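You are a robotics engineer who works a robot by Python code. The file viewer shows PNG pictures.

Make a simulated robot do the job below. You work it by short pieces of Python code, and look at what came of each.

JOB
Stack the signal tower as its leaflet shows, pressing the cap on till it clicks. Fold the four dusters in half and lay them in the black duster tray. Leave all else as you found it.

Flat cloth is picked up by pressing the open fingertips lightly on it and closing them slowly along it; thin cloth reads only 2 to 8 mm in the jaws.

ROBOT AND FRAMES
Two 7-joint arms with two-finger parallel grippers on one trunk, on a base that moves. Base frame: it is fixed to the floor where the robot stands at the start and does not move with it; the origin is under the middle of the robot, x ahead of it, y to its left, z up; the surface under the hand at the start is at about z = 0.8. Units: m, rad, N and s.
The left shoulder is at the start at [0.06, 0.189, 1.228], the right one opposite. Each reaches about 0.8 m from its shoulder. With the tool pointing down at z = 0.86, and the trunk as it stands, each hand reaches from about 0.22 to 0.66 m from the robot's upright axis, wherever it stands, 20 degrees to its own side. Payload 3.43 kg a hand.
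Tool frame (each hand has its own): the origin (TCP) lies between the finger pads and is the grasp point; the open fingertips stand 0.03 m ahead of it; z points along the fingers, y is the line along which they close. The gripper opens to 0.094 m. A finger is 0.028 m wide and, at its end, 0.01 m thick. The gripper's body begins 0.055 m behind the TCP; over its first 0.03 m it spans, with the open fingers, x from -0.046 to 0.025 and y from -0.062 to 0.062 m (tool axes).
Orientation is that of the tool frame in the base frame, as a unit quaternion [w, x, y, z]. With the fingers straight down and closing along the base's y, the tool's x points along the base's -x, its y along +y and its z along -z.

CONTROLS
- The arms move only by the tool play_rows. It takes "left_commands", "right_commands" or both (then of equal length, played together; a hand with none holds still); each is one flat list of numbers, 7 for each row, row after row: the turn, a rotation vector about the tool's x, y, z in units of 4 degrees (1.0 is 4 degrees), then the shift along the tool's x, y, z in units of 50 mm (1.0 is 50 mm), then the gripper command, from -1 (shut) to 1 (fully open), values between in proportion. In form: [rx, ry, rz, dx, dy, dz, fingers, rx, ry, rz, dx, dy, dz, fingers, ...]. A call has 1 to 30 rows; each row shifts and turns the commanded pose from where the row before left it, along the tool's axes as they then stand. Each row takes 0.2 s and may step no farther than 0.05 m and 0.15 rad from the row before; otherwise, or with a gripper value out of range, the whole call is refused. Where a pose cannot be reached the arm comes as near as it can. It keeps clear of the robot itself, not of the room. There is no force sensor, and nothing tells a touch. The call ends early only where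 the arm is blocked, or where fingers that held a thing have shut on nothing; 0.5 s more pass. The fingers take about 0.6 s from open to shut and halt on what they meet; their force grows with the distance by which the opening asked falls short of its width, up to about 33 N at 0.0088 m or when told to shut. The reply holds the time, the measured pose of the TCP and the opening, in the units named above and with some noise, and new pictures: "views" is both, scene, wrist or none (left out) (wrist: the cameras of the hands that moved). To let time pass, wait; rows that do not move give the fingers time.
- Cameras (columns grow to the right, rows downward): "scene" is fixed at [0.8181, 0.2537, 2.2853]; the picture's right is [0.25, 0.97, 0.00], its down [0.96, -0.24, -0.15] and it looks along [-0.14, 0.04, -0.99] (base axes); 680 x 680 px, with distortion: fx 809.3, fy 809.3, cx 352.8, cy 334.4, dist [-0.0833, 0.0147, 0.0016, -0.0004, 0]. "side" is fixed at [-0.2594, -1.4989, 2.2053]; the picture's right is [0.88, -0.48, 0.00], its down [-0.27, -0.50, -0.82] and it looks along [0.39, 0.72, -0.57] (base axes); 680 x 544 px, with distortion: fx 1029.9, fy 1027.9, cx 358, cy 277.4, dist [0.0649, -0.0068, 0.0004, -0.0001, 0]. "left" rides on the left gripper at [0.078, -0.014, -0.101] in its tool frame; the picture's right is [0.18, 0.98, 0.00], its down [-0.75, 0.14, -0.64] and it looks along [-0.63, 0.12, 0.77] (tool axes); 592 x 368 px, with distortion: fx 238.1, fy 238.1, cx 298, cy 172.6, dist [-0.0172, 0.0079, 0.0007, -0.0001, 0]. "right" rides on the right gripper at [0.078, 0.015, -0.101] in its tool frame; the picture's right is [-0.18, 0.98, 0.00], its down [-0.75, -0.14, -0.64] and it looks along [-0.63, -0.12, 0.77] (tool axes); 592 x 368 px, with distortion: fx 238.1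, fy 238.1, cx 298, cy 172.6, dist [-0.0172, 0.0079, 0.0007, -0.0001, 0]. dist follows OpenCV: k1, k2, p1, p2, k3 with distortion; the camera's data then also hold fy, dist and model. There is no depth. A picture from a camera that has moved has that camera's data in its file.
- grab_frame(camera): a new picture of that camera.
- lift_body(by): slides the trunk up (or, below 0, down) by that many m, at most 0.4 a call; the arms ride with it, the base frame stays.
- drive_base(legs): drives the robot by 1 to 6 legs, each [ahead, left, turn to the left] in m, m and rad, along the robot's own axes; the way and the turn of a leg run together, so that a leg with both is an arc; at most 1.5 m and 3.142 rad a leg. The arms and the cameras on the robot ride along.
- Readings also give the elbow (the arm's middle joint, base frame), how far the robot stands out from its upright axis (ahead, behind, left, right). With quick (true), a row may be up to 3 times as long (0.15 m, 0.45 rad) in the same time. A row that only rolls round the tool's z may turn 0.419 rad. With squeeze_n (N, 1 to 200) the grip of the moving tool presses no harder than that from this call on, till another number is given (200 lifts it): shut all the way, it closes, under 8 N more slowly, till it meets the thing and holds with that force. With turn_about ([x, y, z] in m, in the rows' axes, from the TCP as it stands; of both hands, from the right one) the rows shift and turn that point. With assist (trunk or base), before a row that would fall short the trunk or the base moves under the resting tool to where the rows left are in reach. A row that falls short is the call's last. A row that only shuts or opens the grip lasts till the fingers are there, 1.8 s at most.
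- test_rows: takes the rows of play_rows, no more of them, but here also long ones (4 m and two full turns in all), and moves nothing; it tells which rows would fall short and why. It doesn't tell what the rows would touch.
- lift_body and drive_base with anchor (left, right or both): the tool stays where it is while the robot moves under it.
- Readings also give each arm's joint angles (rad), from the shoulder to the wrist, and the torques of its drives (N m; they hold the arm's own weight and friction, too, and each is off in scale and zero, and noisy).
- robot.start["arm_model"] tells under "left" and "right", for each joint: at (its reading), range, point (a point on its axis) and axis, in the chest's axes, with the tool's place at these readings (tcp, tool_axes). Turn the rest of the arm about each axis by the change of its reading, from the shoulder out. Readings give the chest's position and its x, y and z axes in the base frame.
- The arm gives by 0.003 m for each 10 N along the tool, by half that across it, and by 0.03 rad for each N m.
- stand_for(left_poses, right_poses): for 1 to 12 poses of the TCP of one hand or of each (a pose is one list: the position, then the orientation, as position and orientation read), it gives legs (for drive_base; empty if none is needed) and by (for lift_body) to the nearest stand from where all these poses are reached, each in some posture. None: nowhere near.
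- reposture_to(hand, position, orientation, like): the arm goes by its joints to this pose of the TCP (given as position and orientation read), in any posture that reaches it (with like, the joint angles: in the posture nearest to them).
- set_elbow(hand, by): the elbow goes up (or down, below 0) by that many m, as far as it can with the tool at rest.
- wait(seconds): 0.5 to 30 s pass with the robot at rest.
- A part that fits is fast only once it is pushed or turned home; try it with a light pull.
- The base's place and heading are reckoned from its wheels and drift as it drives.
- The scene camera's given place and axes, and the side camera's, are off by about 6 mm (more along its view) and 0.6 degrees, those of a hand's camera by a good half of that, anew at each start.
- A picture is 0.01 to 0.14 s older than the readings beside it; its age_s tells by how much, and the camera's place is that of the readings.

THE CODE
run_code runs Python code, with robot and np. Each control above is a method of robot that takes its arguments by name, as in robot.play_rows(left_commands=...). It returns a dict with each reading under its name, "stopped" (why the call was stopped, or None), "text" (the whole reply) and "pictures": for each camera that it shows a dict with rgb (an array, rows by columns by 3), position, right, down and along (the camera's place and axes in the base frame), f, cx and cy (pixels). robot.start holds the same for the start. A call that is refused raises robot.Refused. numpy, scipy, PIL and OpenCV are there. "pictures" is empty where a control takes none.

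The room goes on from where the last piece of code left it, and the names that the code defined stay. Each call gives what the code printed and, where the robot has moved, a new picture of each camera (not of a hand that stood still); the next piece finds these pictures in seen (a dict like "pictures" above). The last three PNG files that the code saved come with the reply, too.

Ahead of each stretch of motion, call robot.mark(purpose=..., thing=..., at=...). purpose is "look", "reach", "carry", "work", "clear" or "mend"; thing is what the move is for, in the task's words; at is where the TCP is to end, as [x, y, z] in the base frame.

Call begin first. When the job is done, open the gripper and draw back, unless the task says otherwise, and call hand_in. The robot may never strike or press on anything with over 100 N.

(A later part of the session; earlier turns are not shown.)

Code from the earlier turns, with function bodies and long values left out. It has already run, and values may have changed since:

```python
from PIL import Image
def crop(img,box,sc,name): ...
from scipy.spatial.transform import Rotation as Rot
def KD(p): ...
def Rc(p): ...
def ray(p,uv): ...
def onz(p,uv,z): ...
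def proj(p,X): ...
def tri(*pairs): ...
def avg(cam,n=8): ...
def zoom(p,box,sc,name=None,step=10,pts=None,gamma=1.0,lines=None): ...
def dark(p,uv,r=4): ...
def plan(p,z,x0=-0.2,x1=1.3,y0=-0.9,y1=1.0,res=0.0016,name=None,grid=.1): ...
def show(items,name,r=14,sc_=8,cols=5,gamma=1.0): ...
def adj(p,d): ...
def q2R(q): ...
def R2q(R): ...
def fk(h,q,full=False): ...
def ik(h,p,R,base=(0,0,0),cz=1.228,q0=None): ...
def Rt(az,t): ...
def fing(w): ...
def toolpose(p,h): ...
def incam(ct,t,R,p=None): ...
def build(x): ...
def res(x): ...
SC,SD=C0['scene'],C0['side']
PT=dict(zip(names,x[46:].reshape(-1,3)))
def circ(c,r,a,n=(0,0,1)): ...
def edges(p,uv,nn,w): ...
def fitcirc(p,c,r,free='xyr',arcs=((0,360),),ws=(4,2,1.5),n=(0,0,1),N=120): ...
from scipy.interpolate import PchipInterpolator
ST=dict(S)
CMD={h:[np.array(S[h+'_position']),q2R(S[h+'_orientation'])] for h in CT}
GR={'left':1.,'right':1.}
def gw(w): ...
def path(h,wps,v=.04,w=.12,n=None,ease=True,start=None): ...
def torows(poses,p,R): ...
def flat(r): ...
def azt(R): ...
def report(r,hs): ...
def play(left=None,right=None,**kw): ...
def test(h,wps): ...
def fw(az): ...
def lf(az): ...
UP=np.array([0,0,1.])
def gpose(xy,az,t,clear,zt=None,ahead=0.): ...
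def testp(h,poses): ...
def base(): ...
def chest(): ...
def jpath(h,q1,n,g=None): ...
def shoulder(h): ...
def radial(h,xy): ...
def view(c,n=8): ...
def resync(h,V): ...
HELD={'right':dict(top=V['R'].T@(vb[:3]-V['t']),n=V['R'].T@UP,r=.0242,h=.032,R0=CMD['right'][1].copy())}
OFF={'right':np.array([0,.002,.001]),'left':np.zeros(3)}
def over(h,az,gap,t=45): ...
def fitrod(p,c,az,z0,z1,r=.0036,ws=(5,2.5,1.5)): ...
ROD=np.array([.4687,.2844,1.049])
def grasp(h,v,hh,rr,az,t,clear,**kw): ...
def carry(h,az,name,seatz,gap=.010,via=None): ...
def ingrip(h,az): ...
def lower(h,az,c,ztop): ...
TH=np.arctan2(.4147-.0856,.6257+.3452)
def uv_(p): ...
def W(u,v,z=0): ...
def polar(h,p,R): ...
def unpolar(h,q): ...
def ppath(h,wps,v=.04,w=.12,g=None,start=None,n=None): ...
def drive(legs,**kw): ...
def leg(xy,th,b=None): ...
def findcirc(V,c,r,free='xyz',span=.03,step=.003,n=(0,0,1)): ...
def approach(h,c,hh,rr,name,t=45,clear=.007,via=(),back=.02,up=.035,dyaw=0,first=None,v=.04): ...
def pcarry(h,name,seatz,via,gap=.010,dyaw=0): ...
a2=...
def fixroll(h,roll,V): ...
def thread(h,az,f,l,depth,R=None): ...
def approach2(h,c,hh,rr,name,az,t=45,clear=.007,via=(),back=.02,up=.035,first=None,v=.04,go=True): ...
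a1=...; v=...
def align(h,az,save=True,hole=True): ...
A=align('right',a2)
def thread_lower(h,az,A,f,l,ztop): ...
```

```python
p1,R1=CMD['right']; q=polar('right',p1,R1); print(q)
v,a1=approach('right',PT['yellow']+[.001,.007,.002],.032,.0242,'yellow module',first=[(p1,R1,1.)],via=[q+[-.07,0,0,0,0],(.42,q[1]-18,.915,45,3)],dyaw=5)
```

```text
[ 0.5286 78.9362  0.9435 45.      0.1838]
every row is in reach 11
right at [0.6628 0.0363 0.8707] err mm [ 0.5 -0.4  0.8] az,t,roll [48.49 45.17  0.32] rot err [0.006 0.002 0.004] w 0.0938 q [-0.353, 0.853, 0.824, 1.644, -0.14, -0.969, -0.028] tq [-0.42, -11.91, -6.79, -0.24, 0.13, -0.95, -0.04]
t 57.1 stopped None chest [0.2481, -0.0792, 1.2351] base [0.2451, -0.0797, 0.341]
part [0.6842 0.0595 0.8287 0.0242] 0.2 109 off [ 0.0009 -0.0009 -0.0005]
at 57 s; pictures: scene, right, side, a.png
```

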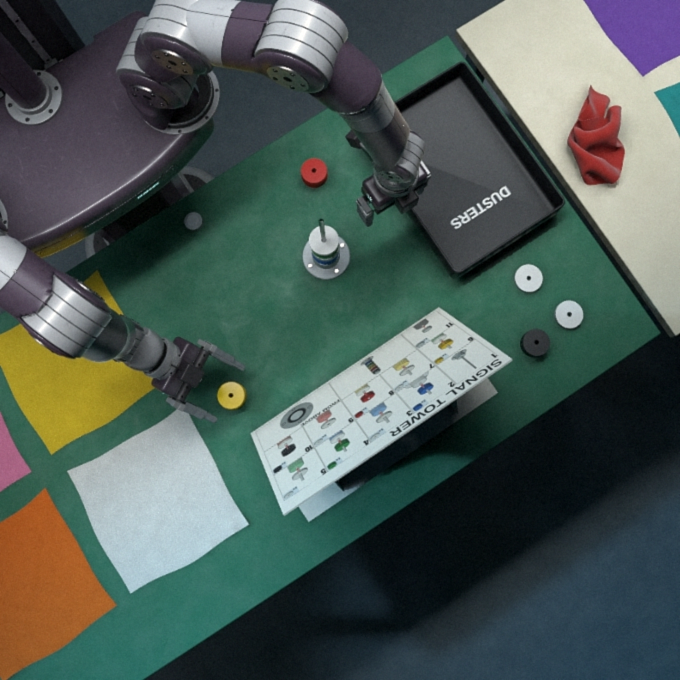

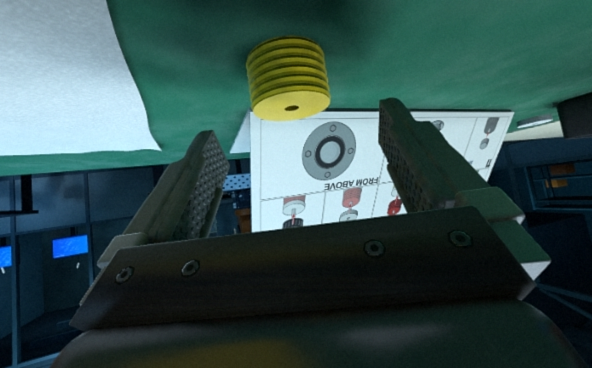

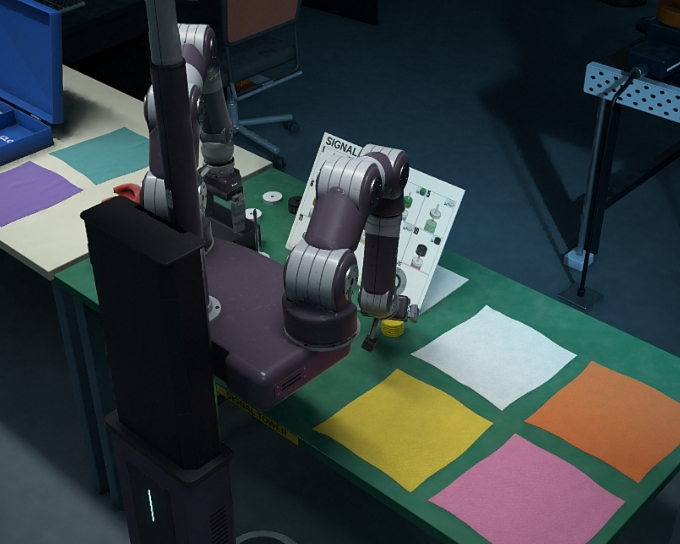

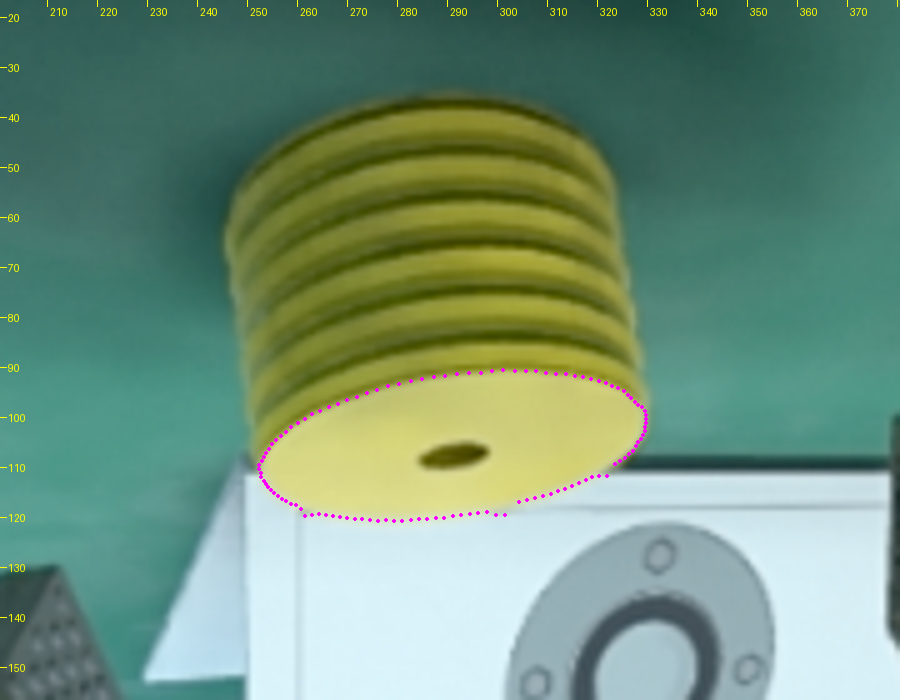

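```python
grasp('right',v,.032,.0242,a1,45,.007)
if .045<ST['right_gripper_width']<.053:
    A,a2=pcarry('right','yellow module',.921,lambda q0,q1:[q0+[0,0,.045,0,0],(.44,q0[1]+.45*(q1[1]-q0[1]),q1[2]-.02,45,2)])
```

```text
right at [0.6769 0.0498 0.8347] err mm [ 0.4 -0.9  0.3] az,t,roll [48.38 44.95  0.19] rot err [0.002 0.003 0.002] w 0.0484 q [-0.36, 0.976, 0.785, 1.513, -0.136, -0.916, -0.021] tq [-0.03, -12.25, -6.91, -0.88, 0.09, -1.1, -0.04]
t 59.0 stopped None chest [0.2481, -0.0792, 1.2283] base [0.2451, -0.0797, 0.341]
[0.6847 0.0592 0.8287 0.0242] 0.22 106 in tool [-0.0043 -0.0004  0.0125]
[((0.657, -0.169), 0.856), ((0.657, -0.168), 0.894), ((0.653, -0.159), 0.934), ((0.647, -0.142), 0.976), ((0.637, -0.121), 1.015), ((0.625, -0.096), 1.047), ((0.612, -0.072), 1.069), ((0.599, -0.049), 1.079), ((0.588, -0.02), 1.085), ((0.576, 0.014), 1.091), ((0.561, 0.053), 1.094), ((0.542, 0.095), 1.096), ((0.531, 0.114), 1.096)]
every row is in reach
right at [0.4668 0.2768 1.0973] err mm [ 0.6 -2.   1. ] az,t,roll [79.09 45.17 -0.21] rot err [ 0.002 -0.004  0.001] w 0.0484 q [-1.04, 0.398, 0.463, 1.717, 0.002, -0.227, -0.005] tq [0.37, -12.07, -10.03, -4.21, 0.09, -1.15, -0.1]
t 62.1 stopped None chest [0.247, -0.0786, 1.2281] base [0.2451, -0.0797, 0.341]
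hand: top [0.4691 0.2899 1.0912] moved in grip [0.2 0.2 0. ] 0.12 111 lean deg [-0.39 -0.27]
scene: rim [0.4674 0.2844 1.0902 0.0242] 0.12 78
scene: hole [0.4676 0.2842 1.0902 0.0044] 0.18 40
scene says move: fwd 0.3 left -0.1 mm gap 10.7
hand says move: left 0.3 mm rod r 0.0041 0.13
at 62 s; pictures: scene, right, side, a.png
```

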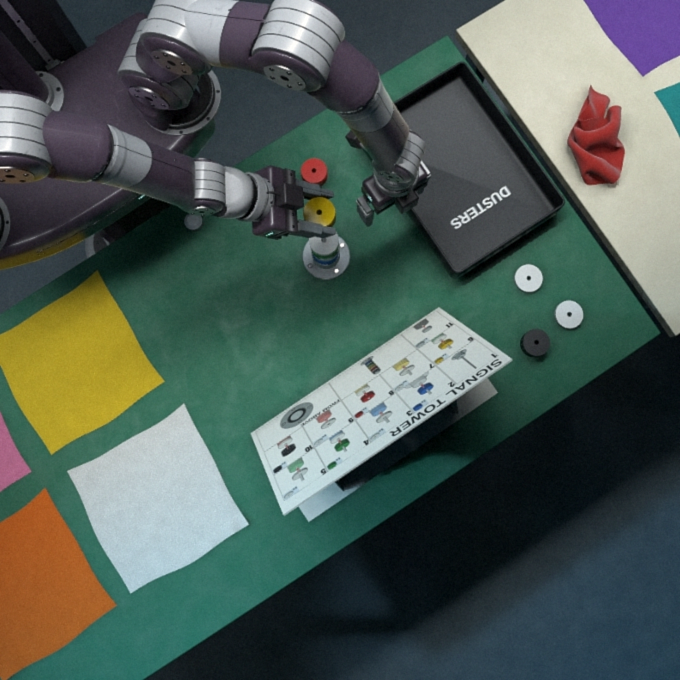

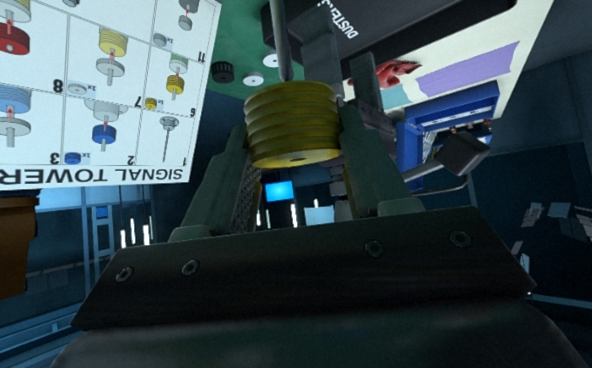

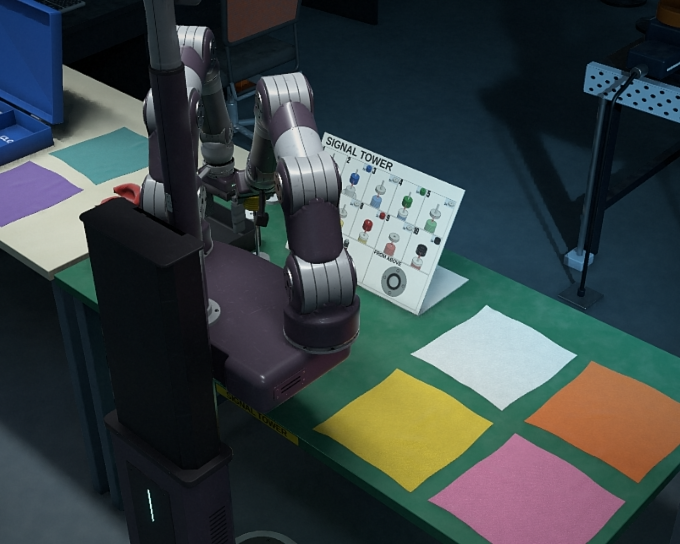

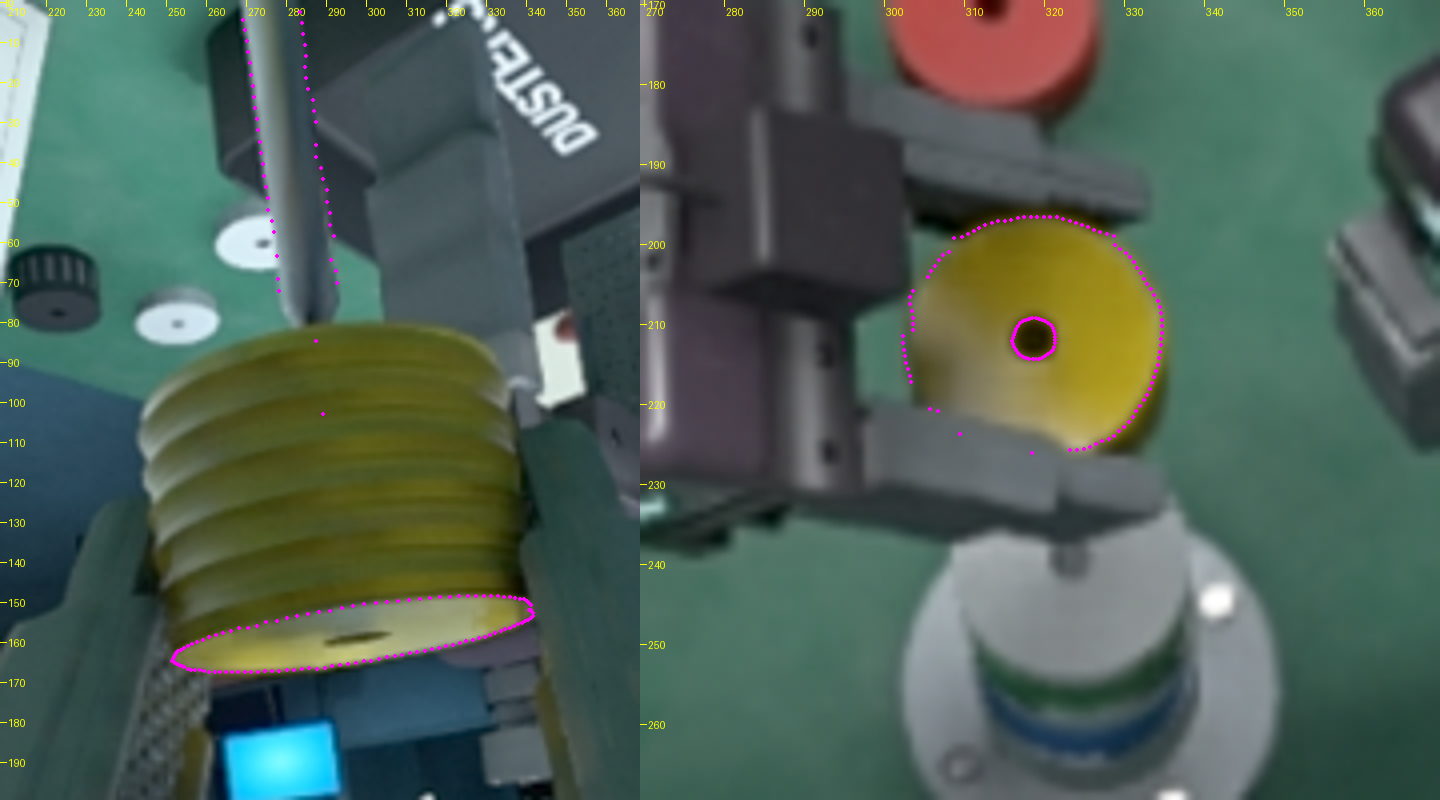

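```python
c,ok=thread_lower('right',a2,A,.0003,.0002,.9538)
```

```text
right at [0.4664 0.278  1.0463] err mm [ 0.3 -1.1  0.8] az,t,roll [79.1  45.32 -0.2 ] rot err [ 0.005 -0.004  0.001] w 0.0484 q [-1.042, 0.508, 0.517, 1.67, 0.009, -0.346, -0.009] tq [-0.36, -12.93, -10.51, -3.89, -0.01, -0.96, -0.01]
t 64.1 stopped None chest [0.2473, -0.0785, 1.2282] base [0.2451, -0.0797, 0.341]
top [0.4686 0.2909 1.0403] moved in grip [ 0. -0. -0.] 0.14 105
right at [0.4664 0.2778 0.9599] err mm [ 0.3 -1.3  0.8] az,t,roll [78.95 45.31 -0.14] rot err [ 0.005 -0.003 -0.001] w 0.0484 q [-1.044, 0.728, 0.583, 1.539, 0.007, -0.499, -0.007] tq [-0.79, -13.69, -10.45, -3.3, -0.09, -1.0, -0.07]
t 65.6 stopped None chest [0.2474, -0.0785, 1.2281] base [0.2451, -0.0797, 0.341]
top [0.4682 0.2904 0.9543] moved in grip [-0.2 -0.3  0.1] 0.16 113
at 66 s; pictures: scene, right, side, a.png
```

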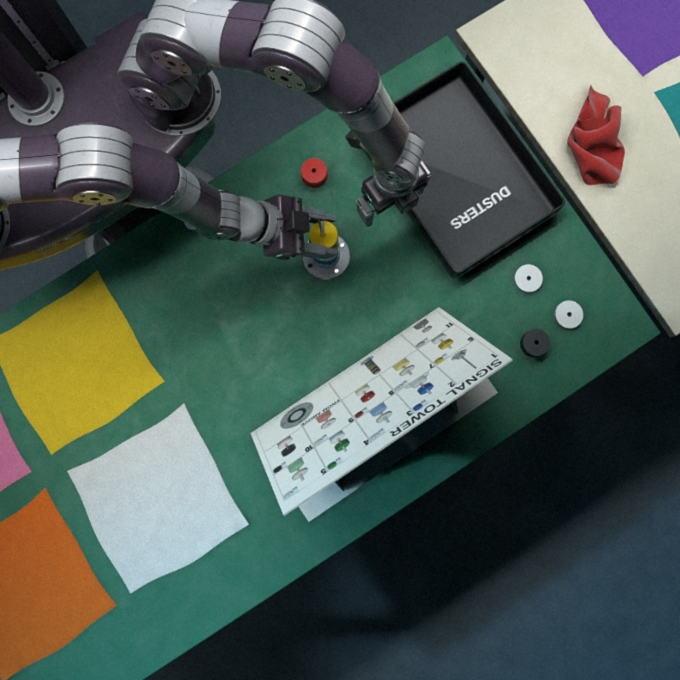

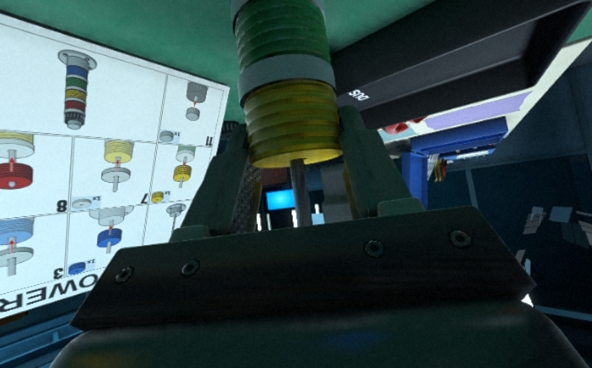

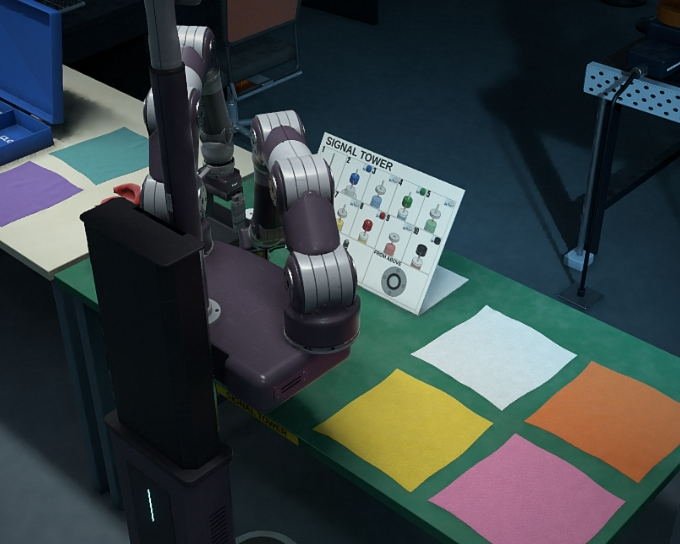

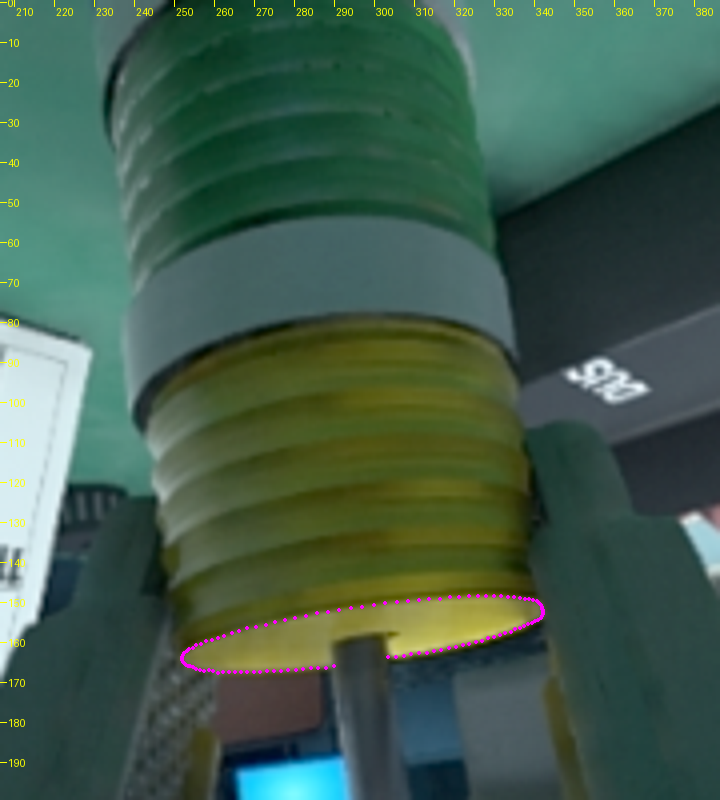

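```python
def rob(x,y,z):
    b=base(); return np.r_[b[:2],0]+Rot.from_euler('z',b[2]).as_matrix()@np.array([x,y,z])
def hd(): return np.degrees(base()[2])
def ikh(h,p,R,q0=None):
    c,A_=chest(); return ik(h,A_.T@(p-c),A_.T@R,base=(0,0,0),cz=0,q0=ST[h+'_joint angles'] if q0 is None else q0)
p1,R1=CMD['right']; q=polar('right',p1,R1)
pk=rob(.35,-.25,.99); qk=polar('right',pk,Rt(hd()+90,0)); print(q,qk)
ps=[(p1,R1,1.)]; ps+=ppath('right',[q+[-.075,0,.005,0,0],(.39,q[1]-25,.975,25,0),(.34,qk[1]+25,.985,0,30),(pk,Rt(hd()+90,0))],start=ps[-1],w=.13)
txt=testp('right',ps); print(txt,len(ps))
if txt.startswith('every'):
    robot.mark(purpose='clear',thing='yellow module',at=list(pk))
    play(right=ps)
    d2=view('side'); s1=view('scene')
    zoom(d2,(200,180,300,280),8,'a.png',5,gamma=.6)
```

```text
[ 0.5278 79.0063  0.9591 45.      0.0237] [  0.2959   7.911    0.99     0.     101.629 ]
right hand would fall short: row 12 (row 12: the arm can't take that pose from this posture; short by 0.033 m and 0.14 rad; another posture of the arm reaches the last pose; with assist the robot looks for a place from which the rows are in reach) 21
at 66 s; pictures: scene, side
```

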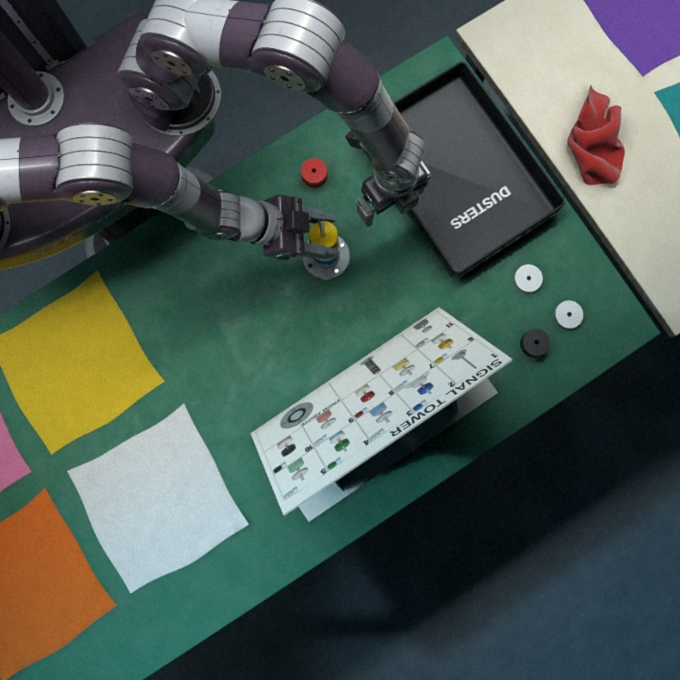

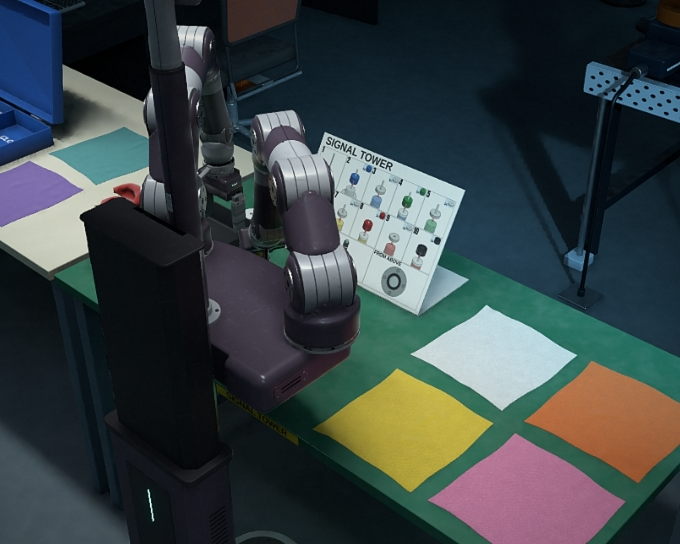

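```python
def jpath2(h,wps,v=.042,w=.13,g=None,n=None,q0=None,start=None):
    "joint-space curve through the poses wps"
    c,A_=chest(); Q=[np.array(ST[h+'_joint angles']) if q0 is None else q0]
    p0,R0_,g0=start if start is not None else (CMD[h][0],CMD[h][1],GR[h])
    Q[0]=ikh(h,p0,R0_,Q[0])[0]
    for p,R in wps:
        qq=Q[-1].copy(); q,e1,e2=ikh(h,p,R,qq)
        if abs(q[4])>1.3:
            qq[4]=0; qq[5]=-qq[5]; q,e1,e2=ikh(h,p,R,qq)
        if e1>.001 or e2>.01: print('ik short',e1,e2)
        Q.append(q)
    print('q',np.round(Q[-1],2))
    PR=[(p0,R0_)]+list(wps)
    d=[max(np.linalg.norm(PR[i+1][0]-PR[i][0])/v,Rot.from_matrix(PR[i][1].T@PR[i+1][1]).magnitude()/w,.05) for i in range(len(wps))]
    s=np.r_[0,np.cumsum(d)]; f=PchipInterpolator(s,np.array(Q)); N=n or int(np.ceil(s[-1]+1))
    while True:
        sp=np.ones(N); sp[0]=.55; sp[-1]=.45; u=np.minimum(np.cumsum(sp)/sp.sum(),1); out=[]
        for a in u:
            p,R=fk(h,f(a*s[-1])); out.append((c+A_@p,Rot.from_matrix(A_@R).as_matrix(),g0 if g is None else g0+(g-g0)*min(1,a*1.3)))
        out[-1]=(wps[-1][0],wps[-1][1],out[-1][2])
        pp=[p0]+[o[0] for o in out]; rr=[R0_]+[o[1] for o in out]
        if max(np.linalg.norm(np.diff(pp,axis=0),axis=1))<.0495 and max(Rot.from_matrix(rr[i].T@rr[i+1]).magnitude() for i in range(N))<.148: return out
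        N+=1
ps=[(p1,R1,1.)]; ps+=jpath2('right',[(p1-fw(a2)*.07+UP*.004,R1),(pk,Rt(hd()+90,0))],start=ps[-1])
print([(tuple(uv_(p[0])),round(p[0][2],3)) for p in ps])
txt=testp('right',ps); print(txt,len(ps))
if txt.startswith('every'):
    robot.mark(purpose='clear',thing='yellow module',at=list(pk))
    play(right=ps)
    d2=view('side'); s1=view('scene')
    zoom(d2,(200,180,300,280),8,'a.png',5,gamma=.6)
```

```text
q [ 0.2   0.38  0.5   2.05  0.    0.22 -1.78]
[((0.531, 0.115), 0.959), ((0.522, 0.099), 0.959), ((0.505, 0.069), 0.96), ((0.496, 0.053), 0.964), ((0.495, 0.044), 0.968), ((0.498, 0.033), 0.971), ((0.505, 0.02), 0.975), ((0.515, 0.004), 0.977), ((0.528, -0.015), 0.979), ((0.543, -0.037), 0.98), ((0.558, -0.063), 0.981), ((0.574, -0.092), 0.981), ((0.588, -0.125), 0.981), ((0.6, -0.163), 0.98), ((0.607, -0.204), 0.979), ((0.61, -0.247), 0.978), ((0.605, -0.292), 0.979), ((0.593, -0.338), 0.981), ((0.572, -0.381), 0.986), ((0.56, -0.399), 0.99)]
right hand would fall short: row 19 (row 19: the arm can't take that pose from this posture; short by 0.018 m and 0.052 rad; another posture of the arm reaches the last pose; with assist the robot looks for a place from which the rows are in reach) 20
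at 66 s; pictures: scene, side
```

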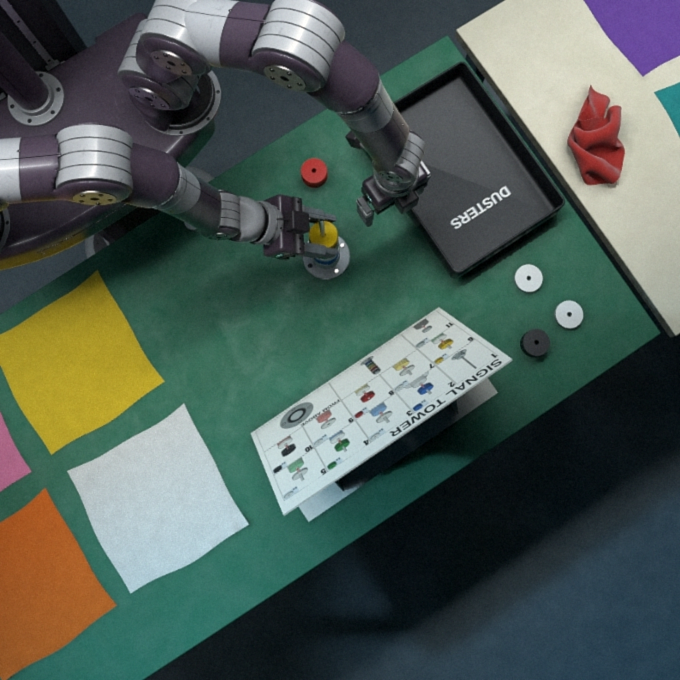

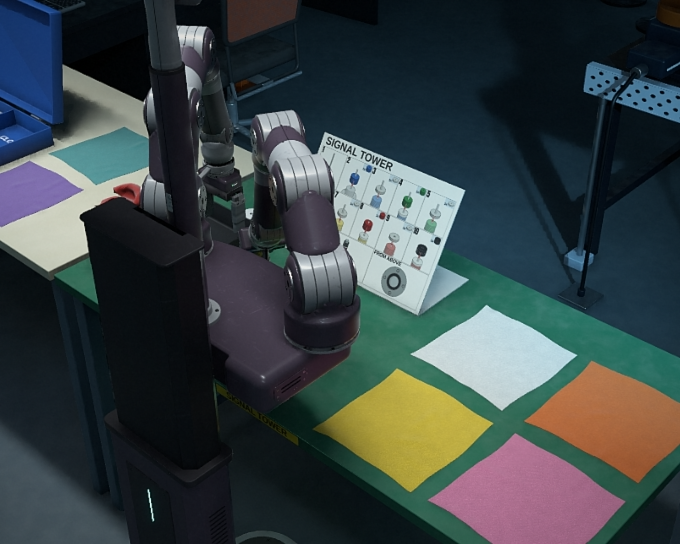

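```python
for x_,z_ in [(.44,.98),(.46,.98),(.48,.98)]:
    pk=rob(x_,-.22,z_)
    ps=[(p1,R1,1.)]; ps+=jpath2('right',[(p1-fw(a2)*.07+UP*.004,R1),(pk,Rt(hd()+90,0))],start=ps[-1])
    txt=testp('right',ps); print(txt,len(ps))
    if txt.startswith('every'): break
print([(tuple(uv_(p[0])),round(p[0][2],3)) for p in ps])
if txt.startswith('every'):
    robot.mark(purpose='clear',thing='yellow module',at=list(pk))
    play(right=ps)
    d2=view('side'); s1=view('scene')
    zoom(d2,(200,180,300,280),8,'a.png',5,gamma=.6)
```

```text
q [ 0.07  0.58  0.42  1.72  0.    0.42 -1.65]
every row is in reach 22
[((0.531, 0.115), 0.959), ((0.523, 0.1), 0.96), ((0.506, 0.071), 0.961), ((0.497, 0.054), 0.963), ((0.498, 0.053), 0.963), ((0.502, 0.051), 0.963), ((0.51, 0.046), 0.963), ((0.52, 0.038), 0.962), ((0.533, 0.029), 0.962), ((0.548, 0.016), 0.961), ((0.564, 0.001), 0.959), ((0.583, -0.018), 0.958), ((0.601, -0.041), 0.956), ((0.62, -0.067), 0.954), ((0.637, -0.097), 0.953), ((0.652, -0.132), 0.952), ((0.664, -0.17), 0.952), ((0.672, -0.212), 0.954), ((0.674, -0.256), 0.957), ((0.669, -0.302), 0.964), ((0.657, -0.348), 0.974), ((0.65, -0.368), 0.98)]
right at [ 0.7335 -0.1413  0.9799] err mm [ 0.2 -1.4 -0.1] az,t,roll [109.7    0.36  -0.31] rot err [ 0.008 -0.003  0.003] w 0.0939 q [0.082, 0.702, 0.192, 1.878, 0.017, 0.363, -1.676] tq [0.82, -11.69, -9.16, -3.08, 0.1, -0.05, -0.07]
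t 72.5 stopped None chest [0.2482, -0.08, 1.2315] base [0.2451, -0.0797, 0.341]
at 72 s; pictures: scene, right, side, a.png
```

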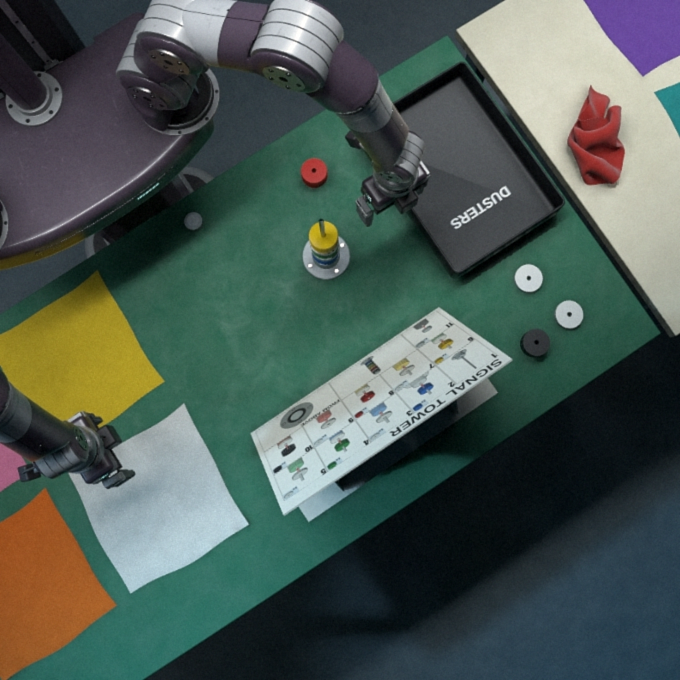

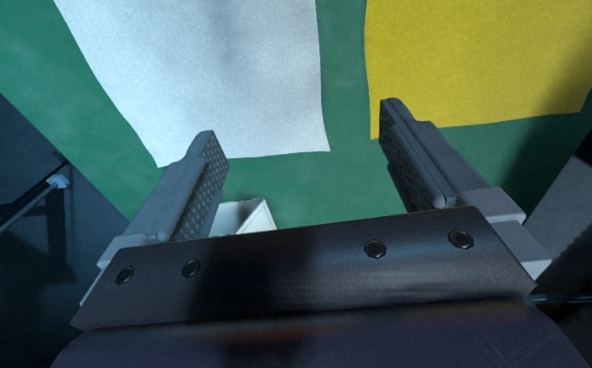

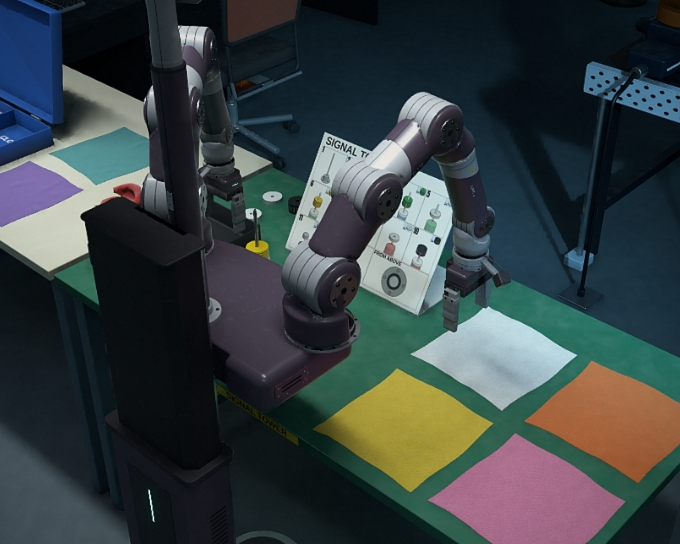

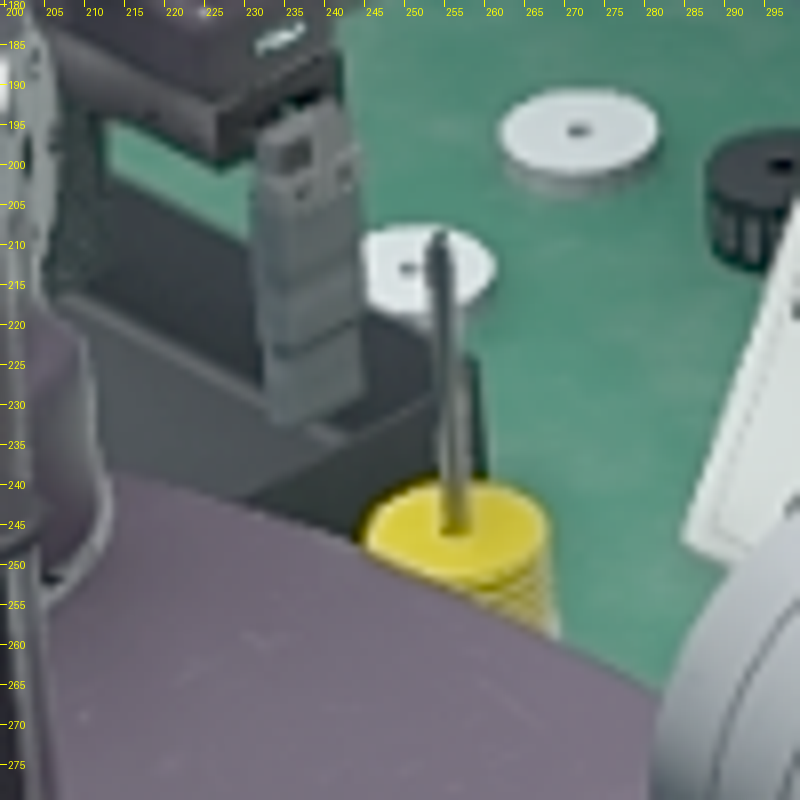

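```python
print(tri((SC,(457.5,273)),(SD,(258.5,225.5))))
VL=view('left')
zoom(VL,(280,0,592,240),4,'a.png',10,gamma=.45)
zoom(s1,(430,170,590,300),7,'b.png',10,gamma=.45)
```

```text
(array([0.5695, 0.5083, 0.852 ]), [array([ 0.3, -1. ]), array([0.7, 0.2])])
at 72 s; pictures: a.png, b.png
```

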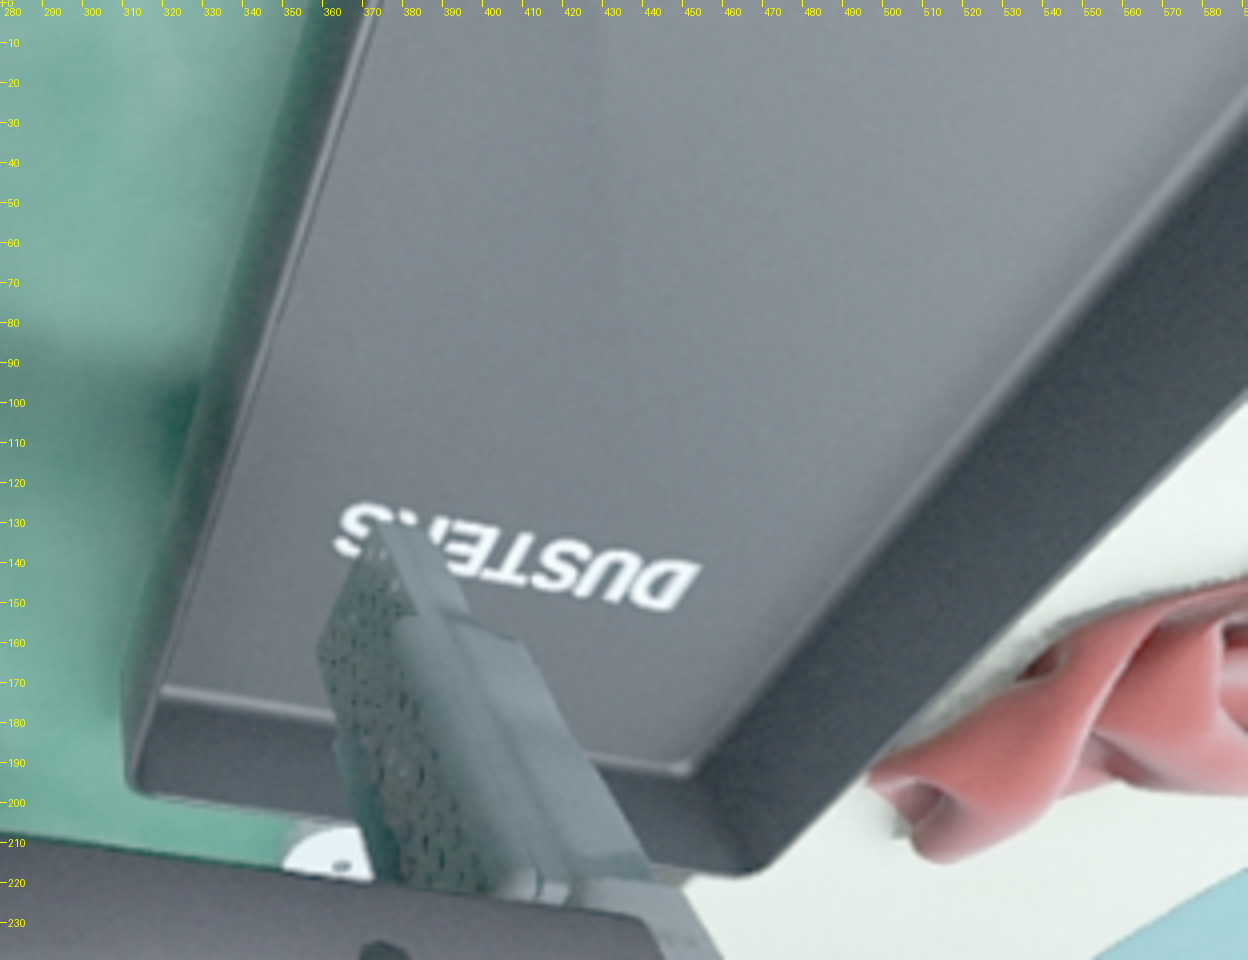

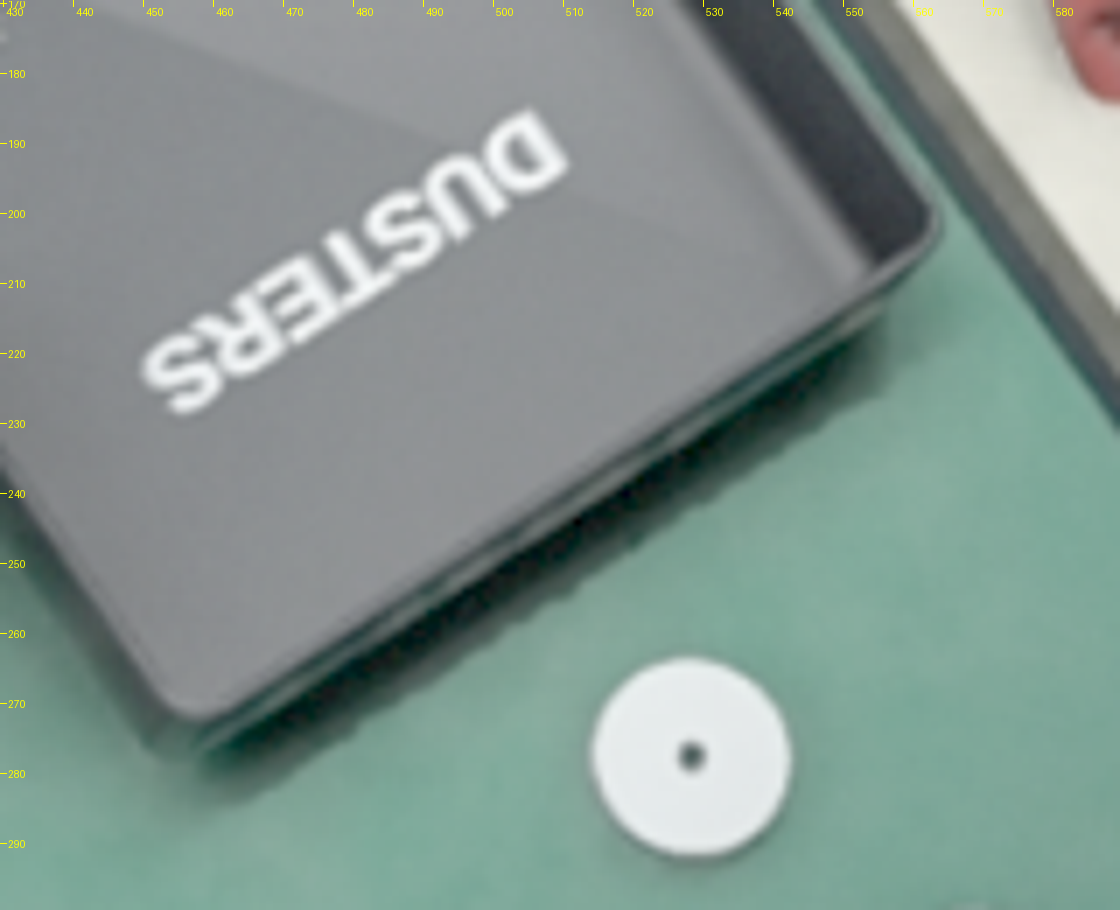

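```python
def emu(Bxy,th,dz):
    "maps a world pose, for the robot standing at Bxy/th with the trunk moved by dz, to the same pose relative to the robot now"
    b=base(); Rz=Rot.from_euler('z',b[2]-th).as_matrix()
    return lambda p,R:(np.r_[b[:2],0]+Rz@(np.array(p)-np.r_[Bxy[:2],0])-UP*dz,Rz@R)
Cst=W(.175,.18); dz=-.06; E=emu(Cst,TH,dz); sL=Cst+W(.06,.189)
def rad2(s,p): return np.degrees(np.arctan2(p[1]-s[1],p[0]-s[0]))
T=32
def P(k,cl,daz=0,up=0,zt=None):
    p=ROD if k=='rod' else PT[k]; g,R=gpose(p,rad2(sL,p)+daz,T,cl,zt=zt); return E(g+UP*up,R)
for k,a in dict(w3=P('w3',.0025),w4=P('w4',.0025),black=P('black',.007),top=P('rod',.007,zt=1.06),seat=P('rod',.003,zt=.953),red=P('red',.012,-60)).items():
    print(k,azt(a[1]),[np.round(x,3) for x in ikh('left',*a,q0=np.array([0,.8,.5,1.4,0,-.2,0]))])
ps=jpath2('left',[P('w3',.0025,up=.06)]); print(len(ps),testp('left',ps))
base_=ps[::2]+[ps[-1]]
def T_(seq): print(testp('left',base_+[(a[0],a[1],1.) for a in seq]))
def polseq(a,b,n=4):
    qa,qb=polar('left',*a),polar('left',*b); return [unpolar('left',qa+(qb-qa)*k/n) for k in range(1,n+1)]
top=P('rod',.007,zt=1.06)
T_([P('w3',.0025),P('w3',.0025,up=.1)]+polseq(P('w3',.0025,up=.1),top)+[P('rod',.003,zt=.953),P('red',.012,-30,up=.1),P('red',.012,-60,up=.05),P('red',.012,-60),P('red',.012,-60,up=.2),top])
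T_([P('w4',.0025,up=.05),P('w4',.0025),P('w4',.0025,up=.05),P('black',.007,up=.05),P('black',.007)])
```

```text
w3 (24.33, 32.0, 0.0) [array([ 0.095,  0.993,  0.479,  1.272, -0.03 , -0.161,  0.023]), 0.0, 0.0]
w4 (25.81, 32.0, 0.0) [array([ 0.119,  1.383,  0.166,  0.807,  0.018,  0.228, -0.022]), 0.0, 0.0]
black (18.16, 32.0, 0.0) [array([-0.015,  1.394,  0.149,  0.787,  0.015,  0.253, -0.019]), 0.0, 0.0]
top (-20.26, 32.0, 0.0) [array([-0.686, -0.038,  0.393,  2.135,  0.036,  0.093, -0.04 ]), 0.0, 0.0]
seat (-20.26, 32.0, 0.0) [array([-0.686,  0.207,  0.581,  2.091, -0.011, -0.297,  0.006]), 0.0, 0.0]
red (-90.45, 32.0, 0.0) [array([-0.364,  0.681,  0.77 ,  2.032, -1.066, -0.651, -0.585]), 0.0, 0.0]
q [ 0.1   0.81  0.51  1.35 -0.06 -0.09  0.05]
9 every row is in reach
left hand would fall short: row 14, 15, 17, 18 (row 14: the arm would meet the robot's body; short by 0.026 m and 0.105 rad; another posture of the arm reaches the last pose; with assist the robot looks for a place from which the rows are in reach)
every row is in reach
at 72 s; pictures: scene, side
```

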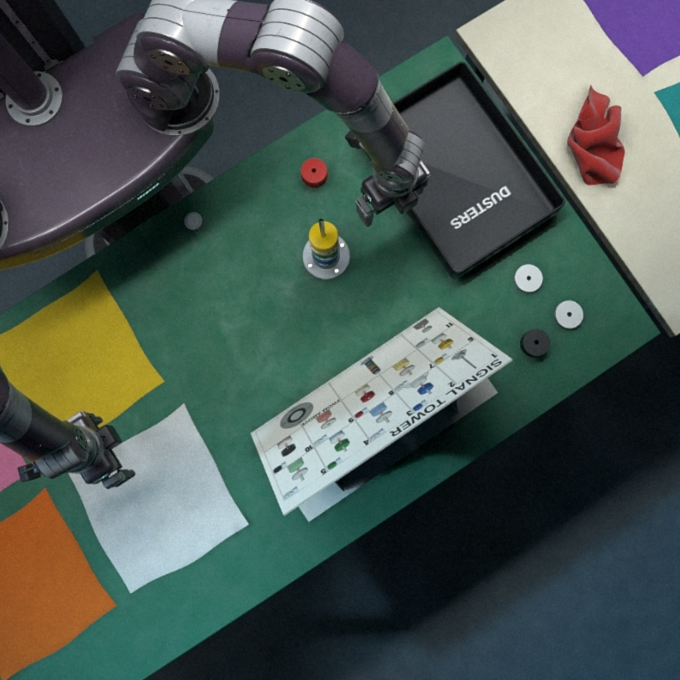

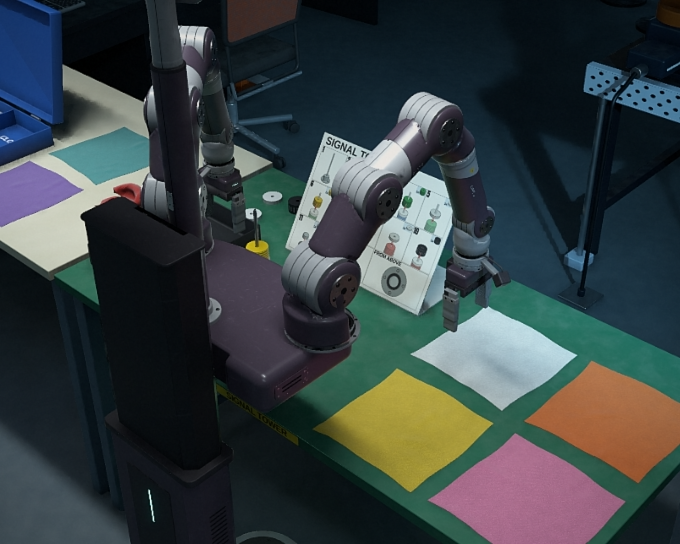

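```python
phi=np.radians(35); thC=TH-phi; sL=W(.255,.39)
Cst=sL-Rot.from_euler('z',thC).as_matrix()@np.array([.06,.189,0]); print(uv_(Cst),Cst,thC)
E=emu(Cst,thC,0)
def P(k,cl,daz=0,up=0,zt=None,T=32):
    p=ROD if k=='rod' else PT[k]; g,R=gpose(p,rad2(sL,p)+daz,T,cl,zt=zt); return E(g+UP*up,R)
for k,a in dict(w3=P('w3',.0025),w4=P('w4',.0025),black=P('black',.007),top=P('rod',.007,zt=1.06),seat=P('rod',.003,zt=.953),red=P('red',.012,0,T=22)).items():
    print(k,azt(a[1]),[np.round(x,3) for x in ikh('left',*a,q0=np.array([0,.8,.5,1.4,0,-.2,0]))])
ps=jpath2('left',[P('w3',.0025,up=.06)]); print(len(ps),testp('left',ps))
base_=ps[::2]+[ps[-1]]; print(len(base_))
top=P('rod',.007,zt=1.06)
pre_=[P('w3',.0025),P('w3',.0025,up=.1)]+polseq(P('w3',.0025,up=.1),top)+[P('rod',.003,zt=.953)]
for T2,daz in [(22,0),(22,-25),(28,-30)]:
    T_(pre_+[P('red',.009,daz,up=.1,T=T2),P('red',.009,daz,up=.04,T=T2),P('red',.009,daz,T=T2),P('red',.009,daz,up=.12,T=T2)]+polseq(P('red',.009,daz,up=.12,T=T2),P('rod',.007,zt=1.06,T=T2)))
T_([P('w4',.0025,up=.05),P('w4',.0025),P('w4',.0025,up=.05),P('black',.007,up=.05),P('black',.007)])
l=leg(Cst,thC); print(l)
for f in np.linspace(0,1,6):
    a=l[2]*f; Vm=np.array([[np.sin(a),-(1-np.cos(a))],[1-np.cos(a),np.sin(a)]])/l[2]; b=base()
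    p=np.r_[b[:2]+Rot.from_euler('z',b[2]).as_matrix()[:2,:2]@Vm@l[:2],0]; Rz=Rot.from_euler('z',b[2]+a).as_matrix()
    print(uv_(p),uv_(p+Rz@[.349,.40,0]),uv_(p+Rz@[.44,-.22,0]),uv_(p+Rz@[.23,.215,0]))
```

```text
[0.097 0.27 ] [0.0057 0.2866 0.    ] -0.28405580907262346
w3 (57.23, 32.0, 0.0) [array([ 0.67 ,  1.138,  0.506,  1.203, -0.02 , -0.263,  0.012]), 0.0, 0.0]
w4 (59.09, 32.0, 0.0) [array([ 0.701,  1.507,  0.174,  0.769,  0.032,  0.133, -0.037]), 0.0, 0.0]
black (51.21, 32.0, 0.0) [array([ 0.563,  1.532,  0.144,  0.736,  0.025,  0.171, -0.03 ]), 0.0, 0.0]
top (10.47, 32.0, 0.0) [array([-0.143,  0.088,  0.485,  2.138, -0.051, -0.128,  0.042]), 0.0, 0.0]
seat (10.47, 32.0, 0.0) [array([-0.144,  0.371,  0.683,  1.989, -0.014, -0.461,  0.004]), 0.0, 0.0]
red (-2.24, 22.0, 0.0) [array([-0.362,  0.734,  1.02 ,  1.856, -0.008, -0.852, -0.008]), 0.0, 0.0]
q [ 0.67  0.9   0.6   1.28 -0.03 -0.2   0.02]
8 every row is in reach
5
left hand would fall short: row 16 (row 16: the arm would meet the robot's body; short by 0.004 m and 0.0 rad; another posture of the arm reaches the last pose; with assist the robot looks for a place from which the rows are in reach)
left hand would fall short: row 20 (row 20: the arm can't take that pose from this posture; short by 0.027 m and 0.087 rad; another posture of the arm reaches the last pose; with assist the robot looks for a place from which the rows are in reach)
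every row is in reach
every row is in reach
[-0.23260174412842902, 0.3791148169865608, -0.6250558090726235]
[ 0.207 -0.154] [0.55  0.251] [ 0.65  -0.368] [0.433 0.064]
[ 0.164 -0.076] [0.555 0.283] [ 0.577 -0.344] [0.416 0.112]
[0.131 0.006] [0.564 0.314] [ 0.507 -0.31 ] [0.405 0.162]
[0.109 0.093] [0.577 0.344] [ 0.443 -0.269] [0.4   0.212]
[0.098 0.181] [0.593 0.371] [ 0.384 -0.219] [0.401 0.263]
[0.097 0.27 ] [0.613 0.397] [ 0.332 -0.163] [0.409 0.314]
at 72 s; pictures: scene, side
```

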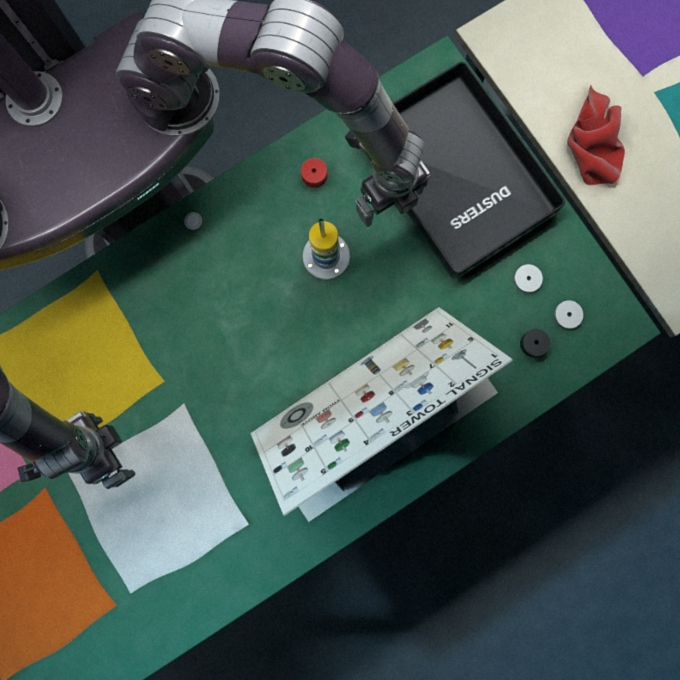

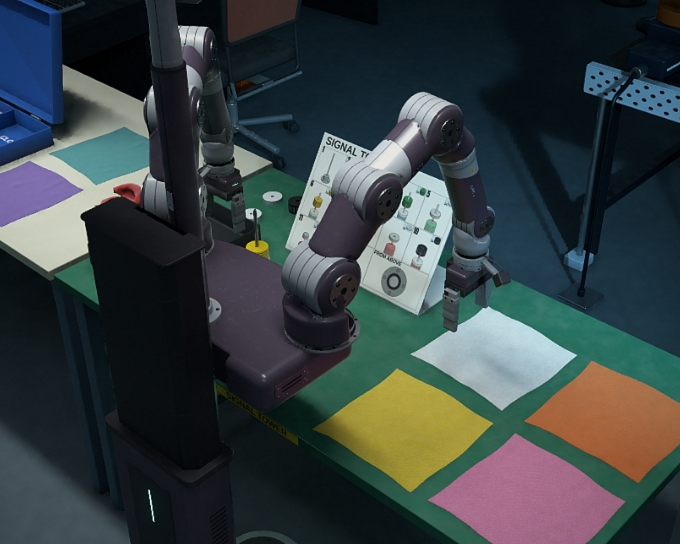

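```python
robot.mark(purpose='reach',thing='white disc',at=list(PT['w3']))
drive([leg(Cst,thC)])
V=view('left');VR=view('right')
for h,Vv in(('left',V),('right',VR)):
    az,t,ro=azt(Vv['R']); print(h,az,t,ro); CMD[h]=[Vv['t'].copy(),Rt(az,0)]
print(uv_(shoulder('left')),uv_(V['t']))
zoom(V,(0,0,592,260),2,'a.png',20,gamma=.7,pts=proj(V,[PT['w3'],PT['w4'],PT['black'],np.r_[ROD[:2],.953]]))
```

```text
left at [0.4727 0.5491 0.9844] err mm [ 0.5  2.  -0.2] az,t,roll [-19.    -0.25   0.08] rot err [0.003 0.004 0.008] w 0.0939 q [0.63, 0.435, 0.602, 1.71, -0.002, 0.398, -0.634] tq [0.68, -8.88, -6.97, -5.16, 0.1, 0.06, 0.07]
right at [ 0.3597 -0.0654  0.9784] err mm [ 5.1 -1.  -1.6] az,t,roll [71.45  0.28 -0.2 ] rot err [ 0.003 -0.005  0.008] w 0.0939 q [0.082, 0.705, 0.19, 1.874, 0.01, 0.365, -1.667] tq [-0.37, -12.77, -8.81, -2.32, 0.03, -0.16, -0.11]
t 75.3 stopped None chest [0.0154, 0.2827, 1.2314] base [0.0103, 0.287, -0.332]
left -19.01 -0.26 -0.11
right 71.53 0.2 -0.17
[0.265 0.376] [0.624 0.368]
at 75 s; pictures: scene, right, left, side, a.png
```

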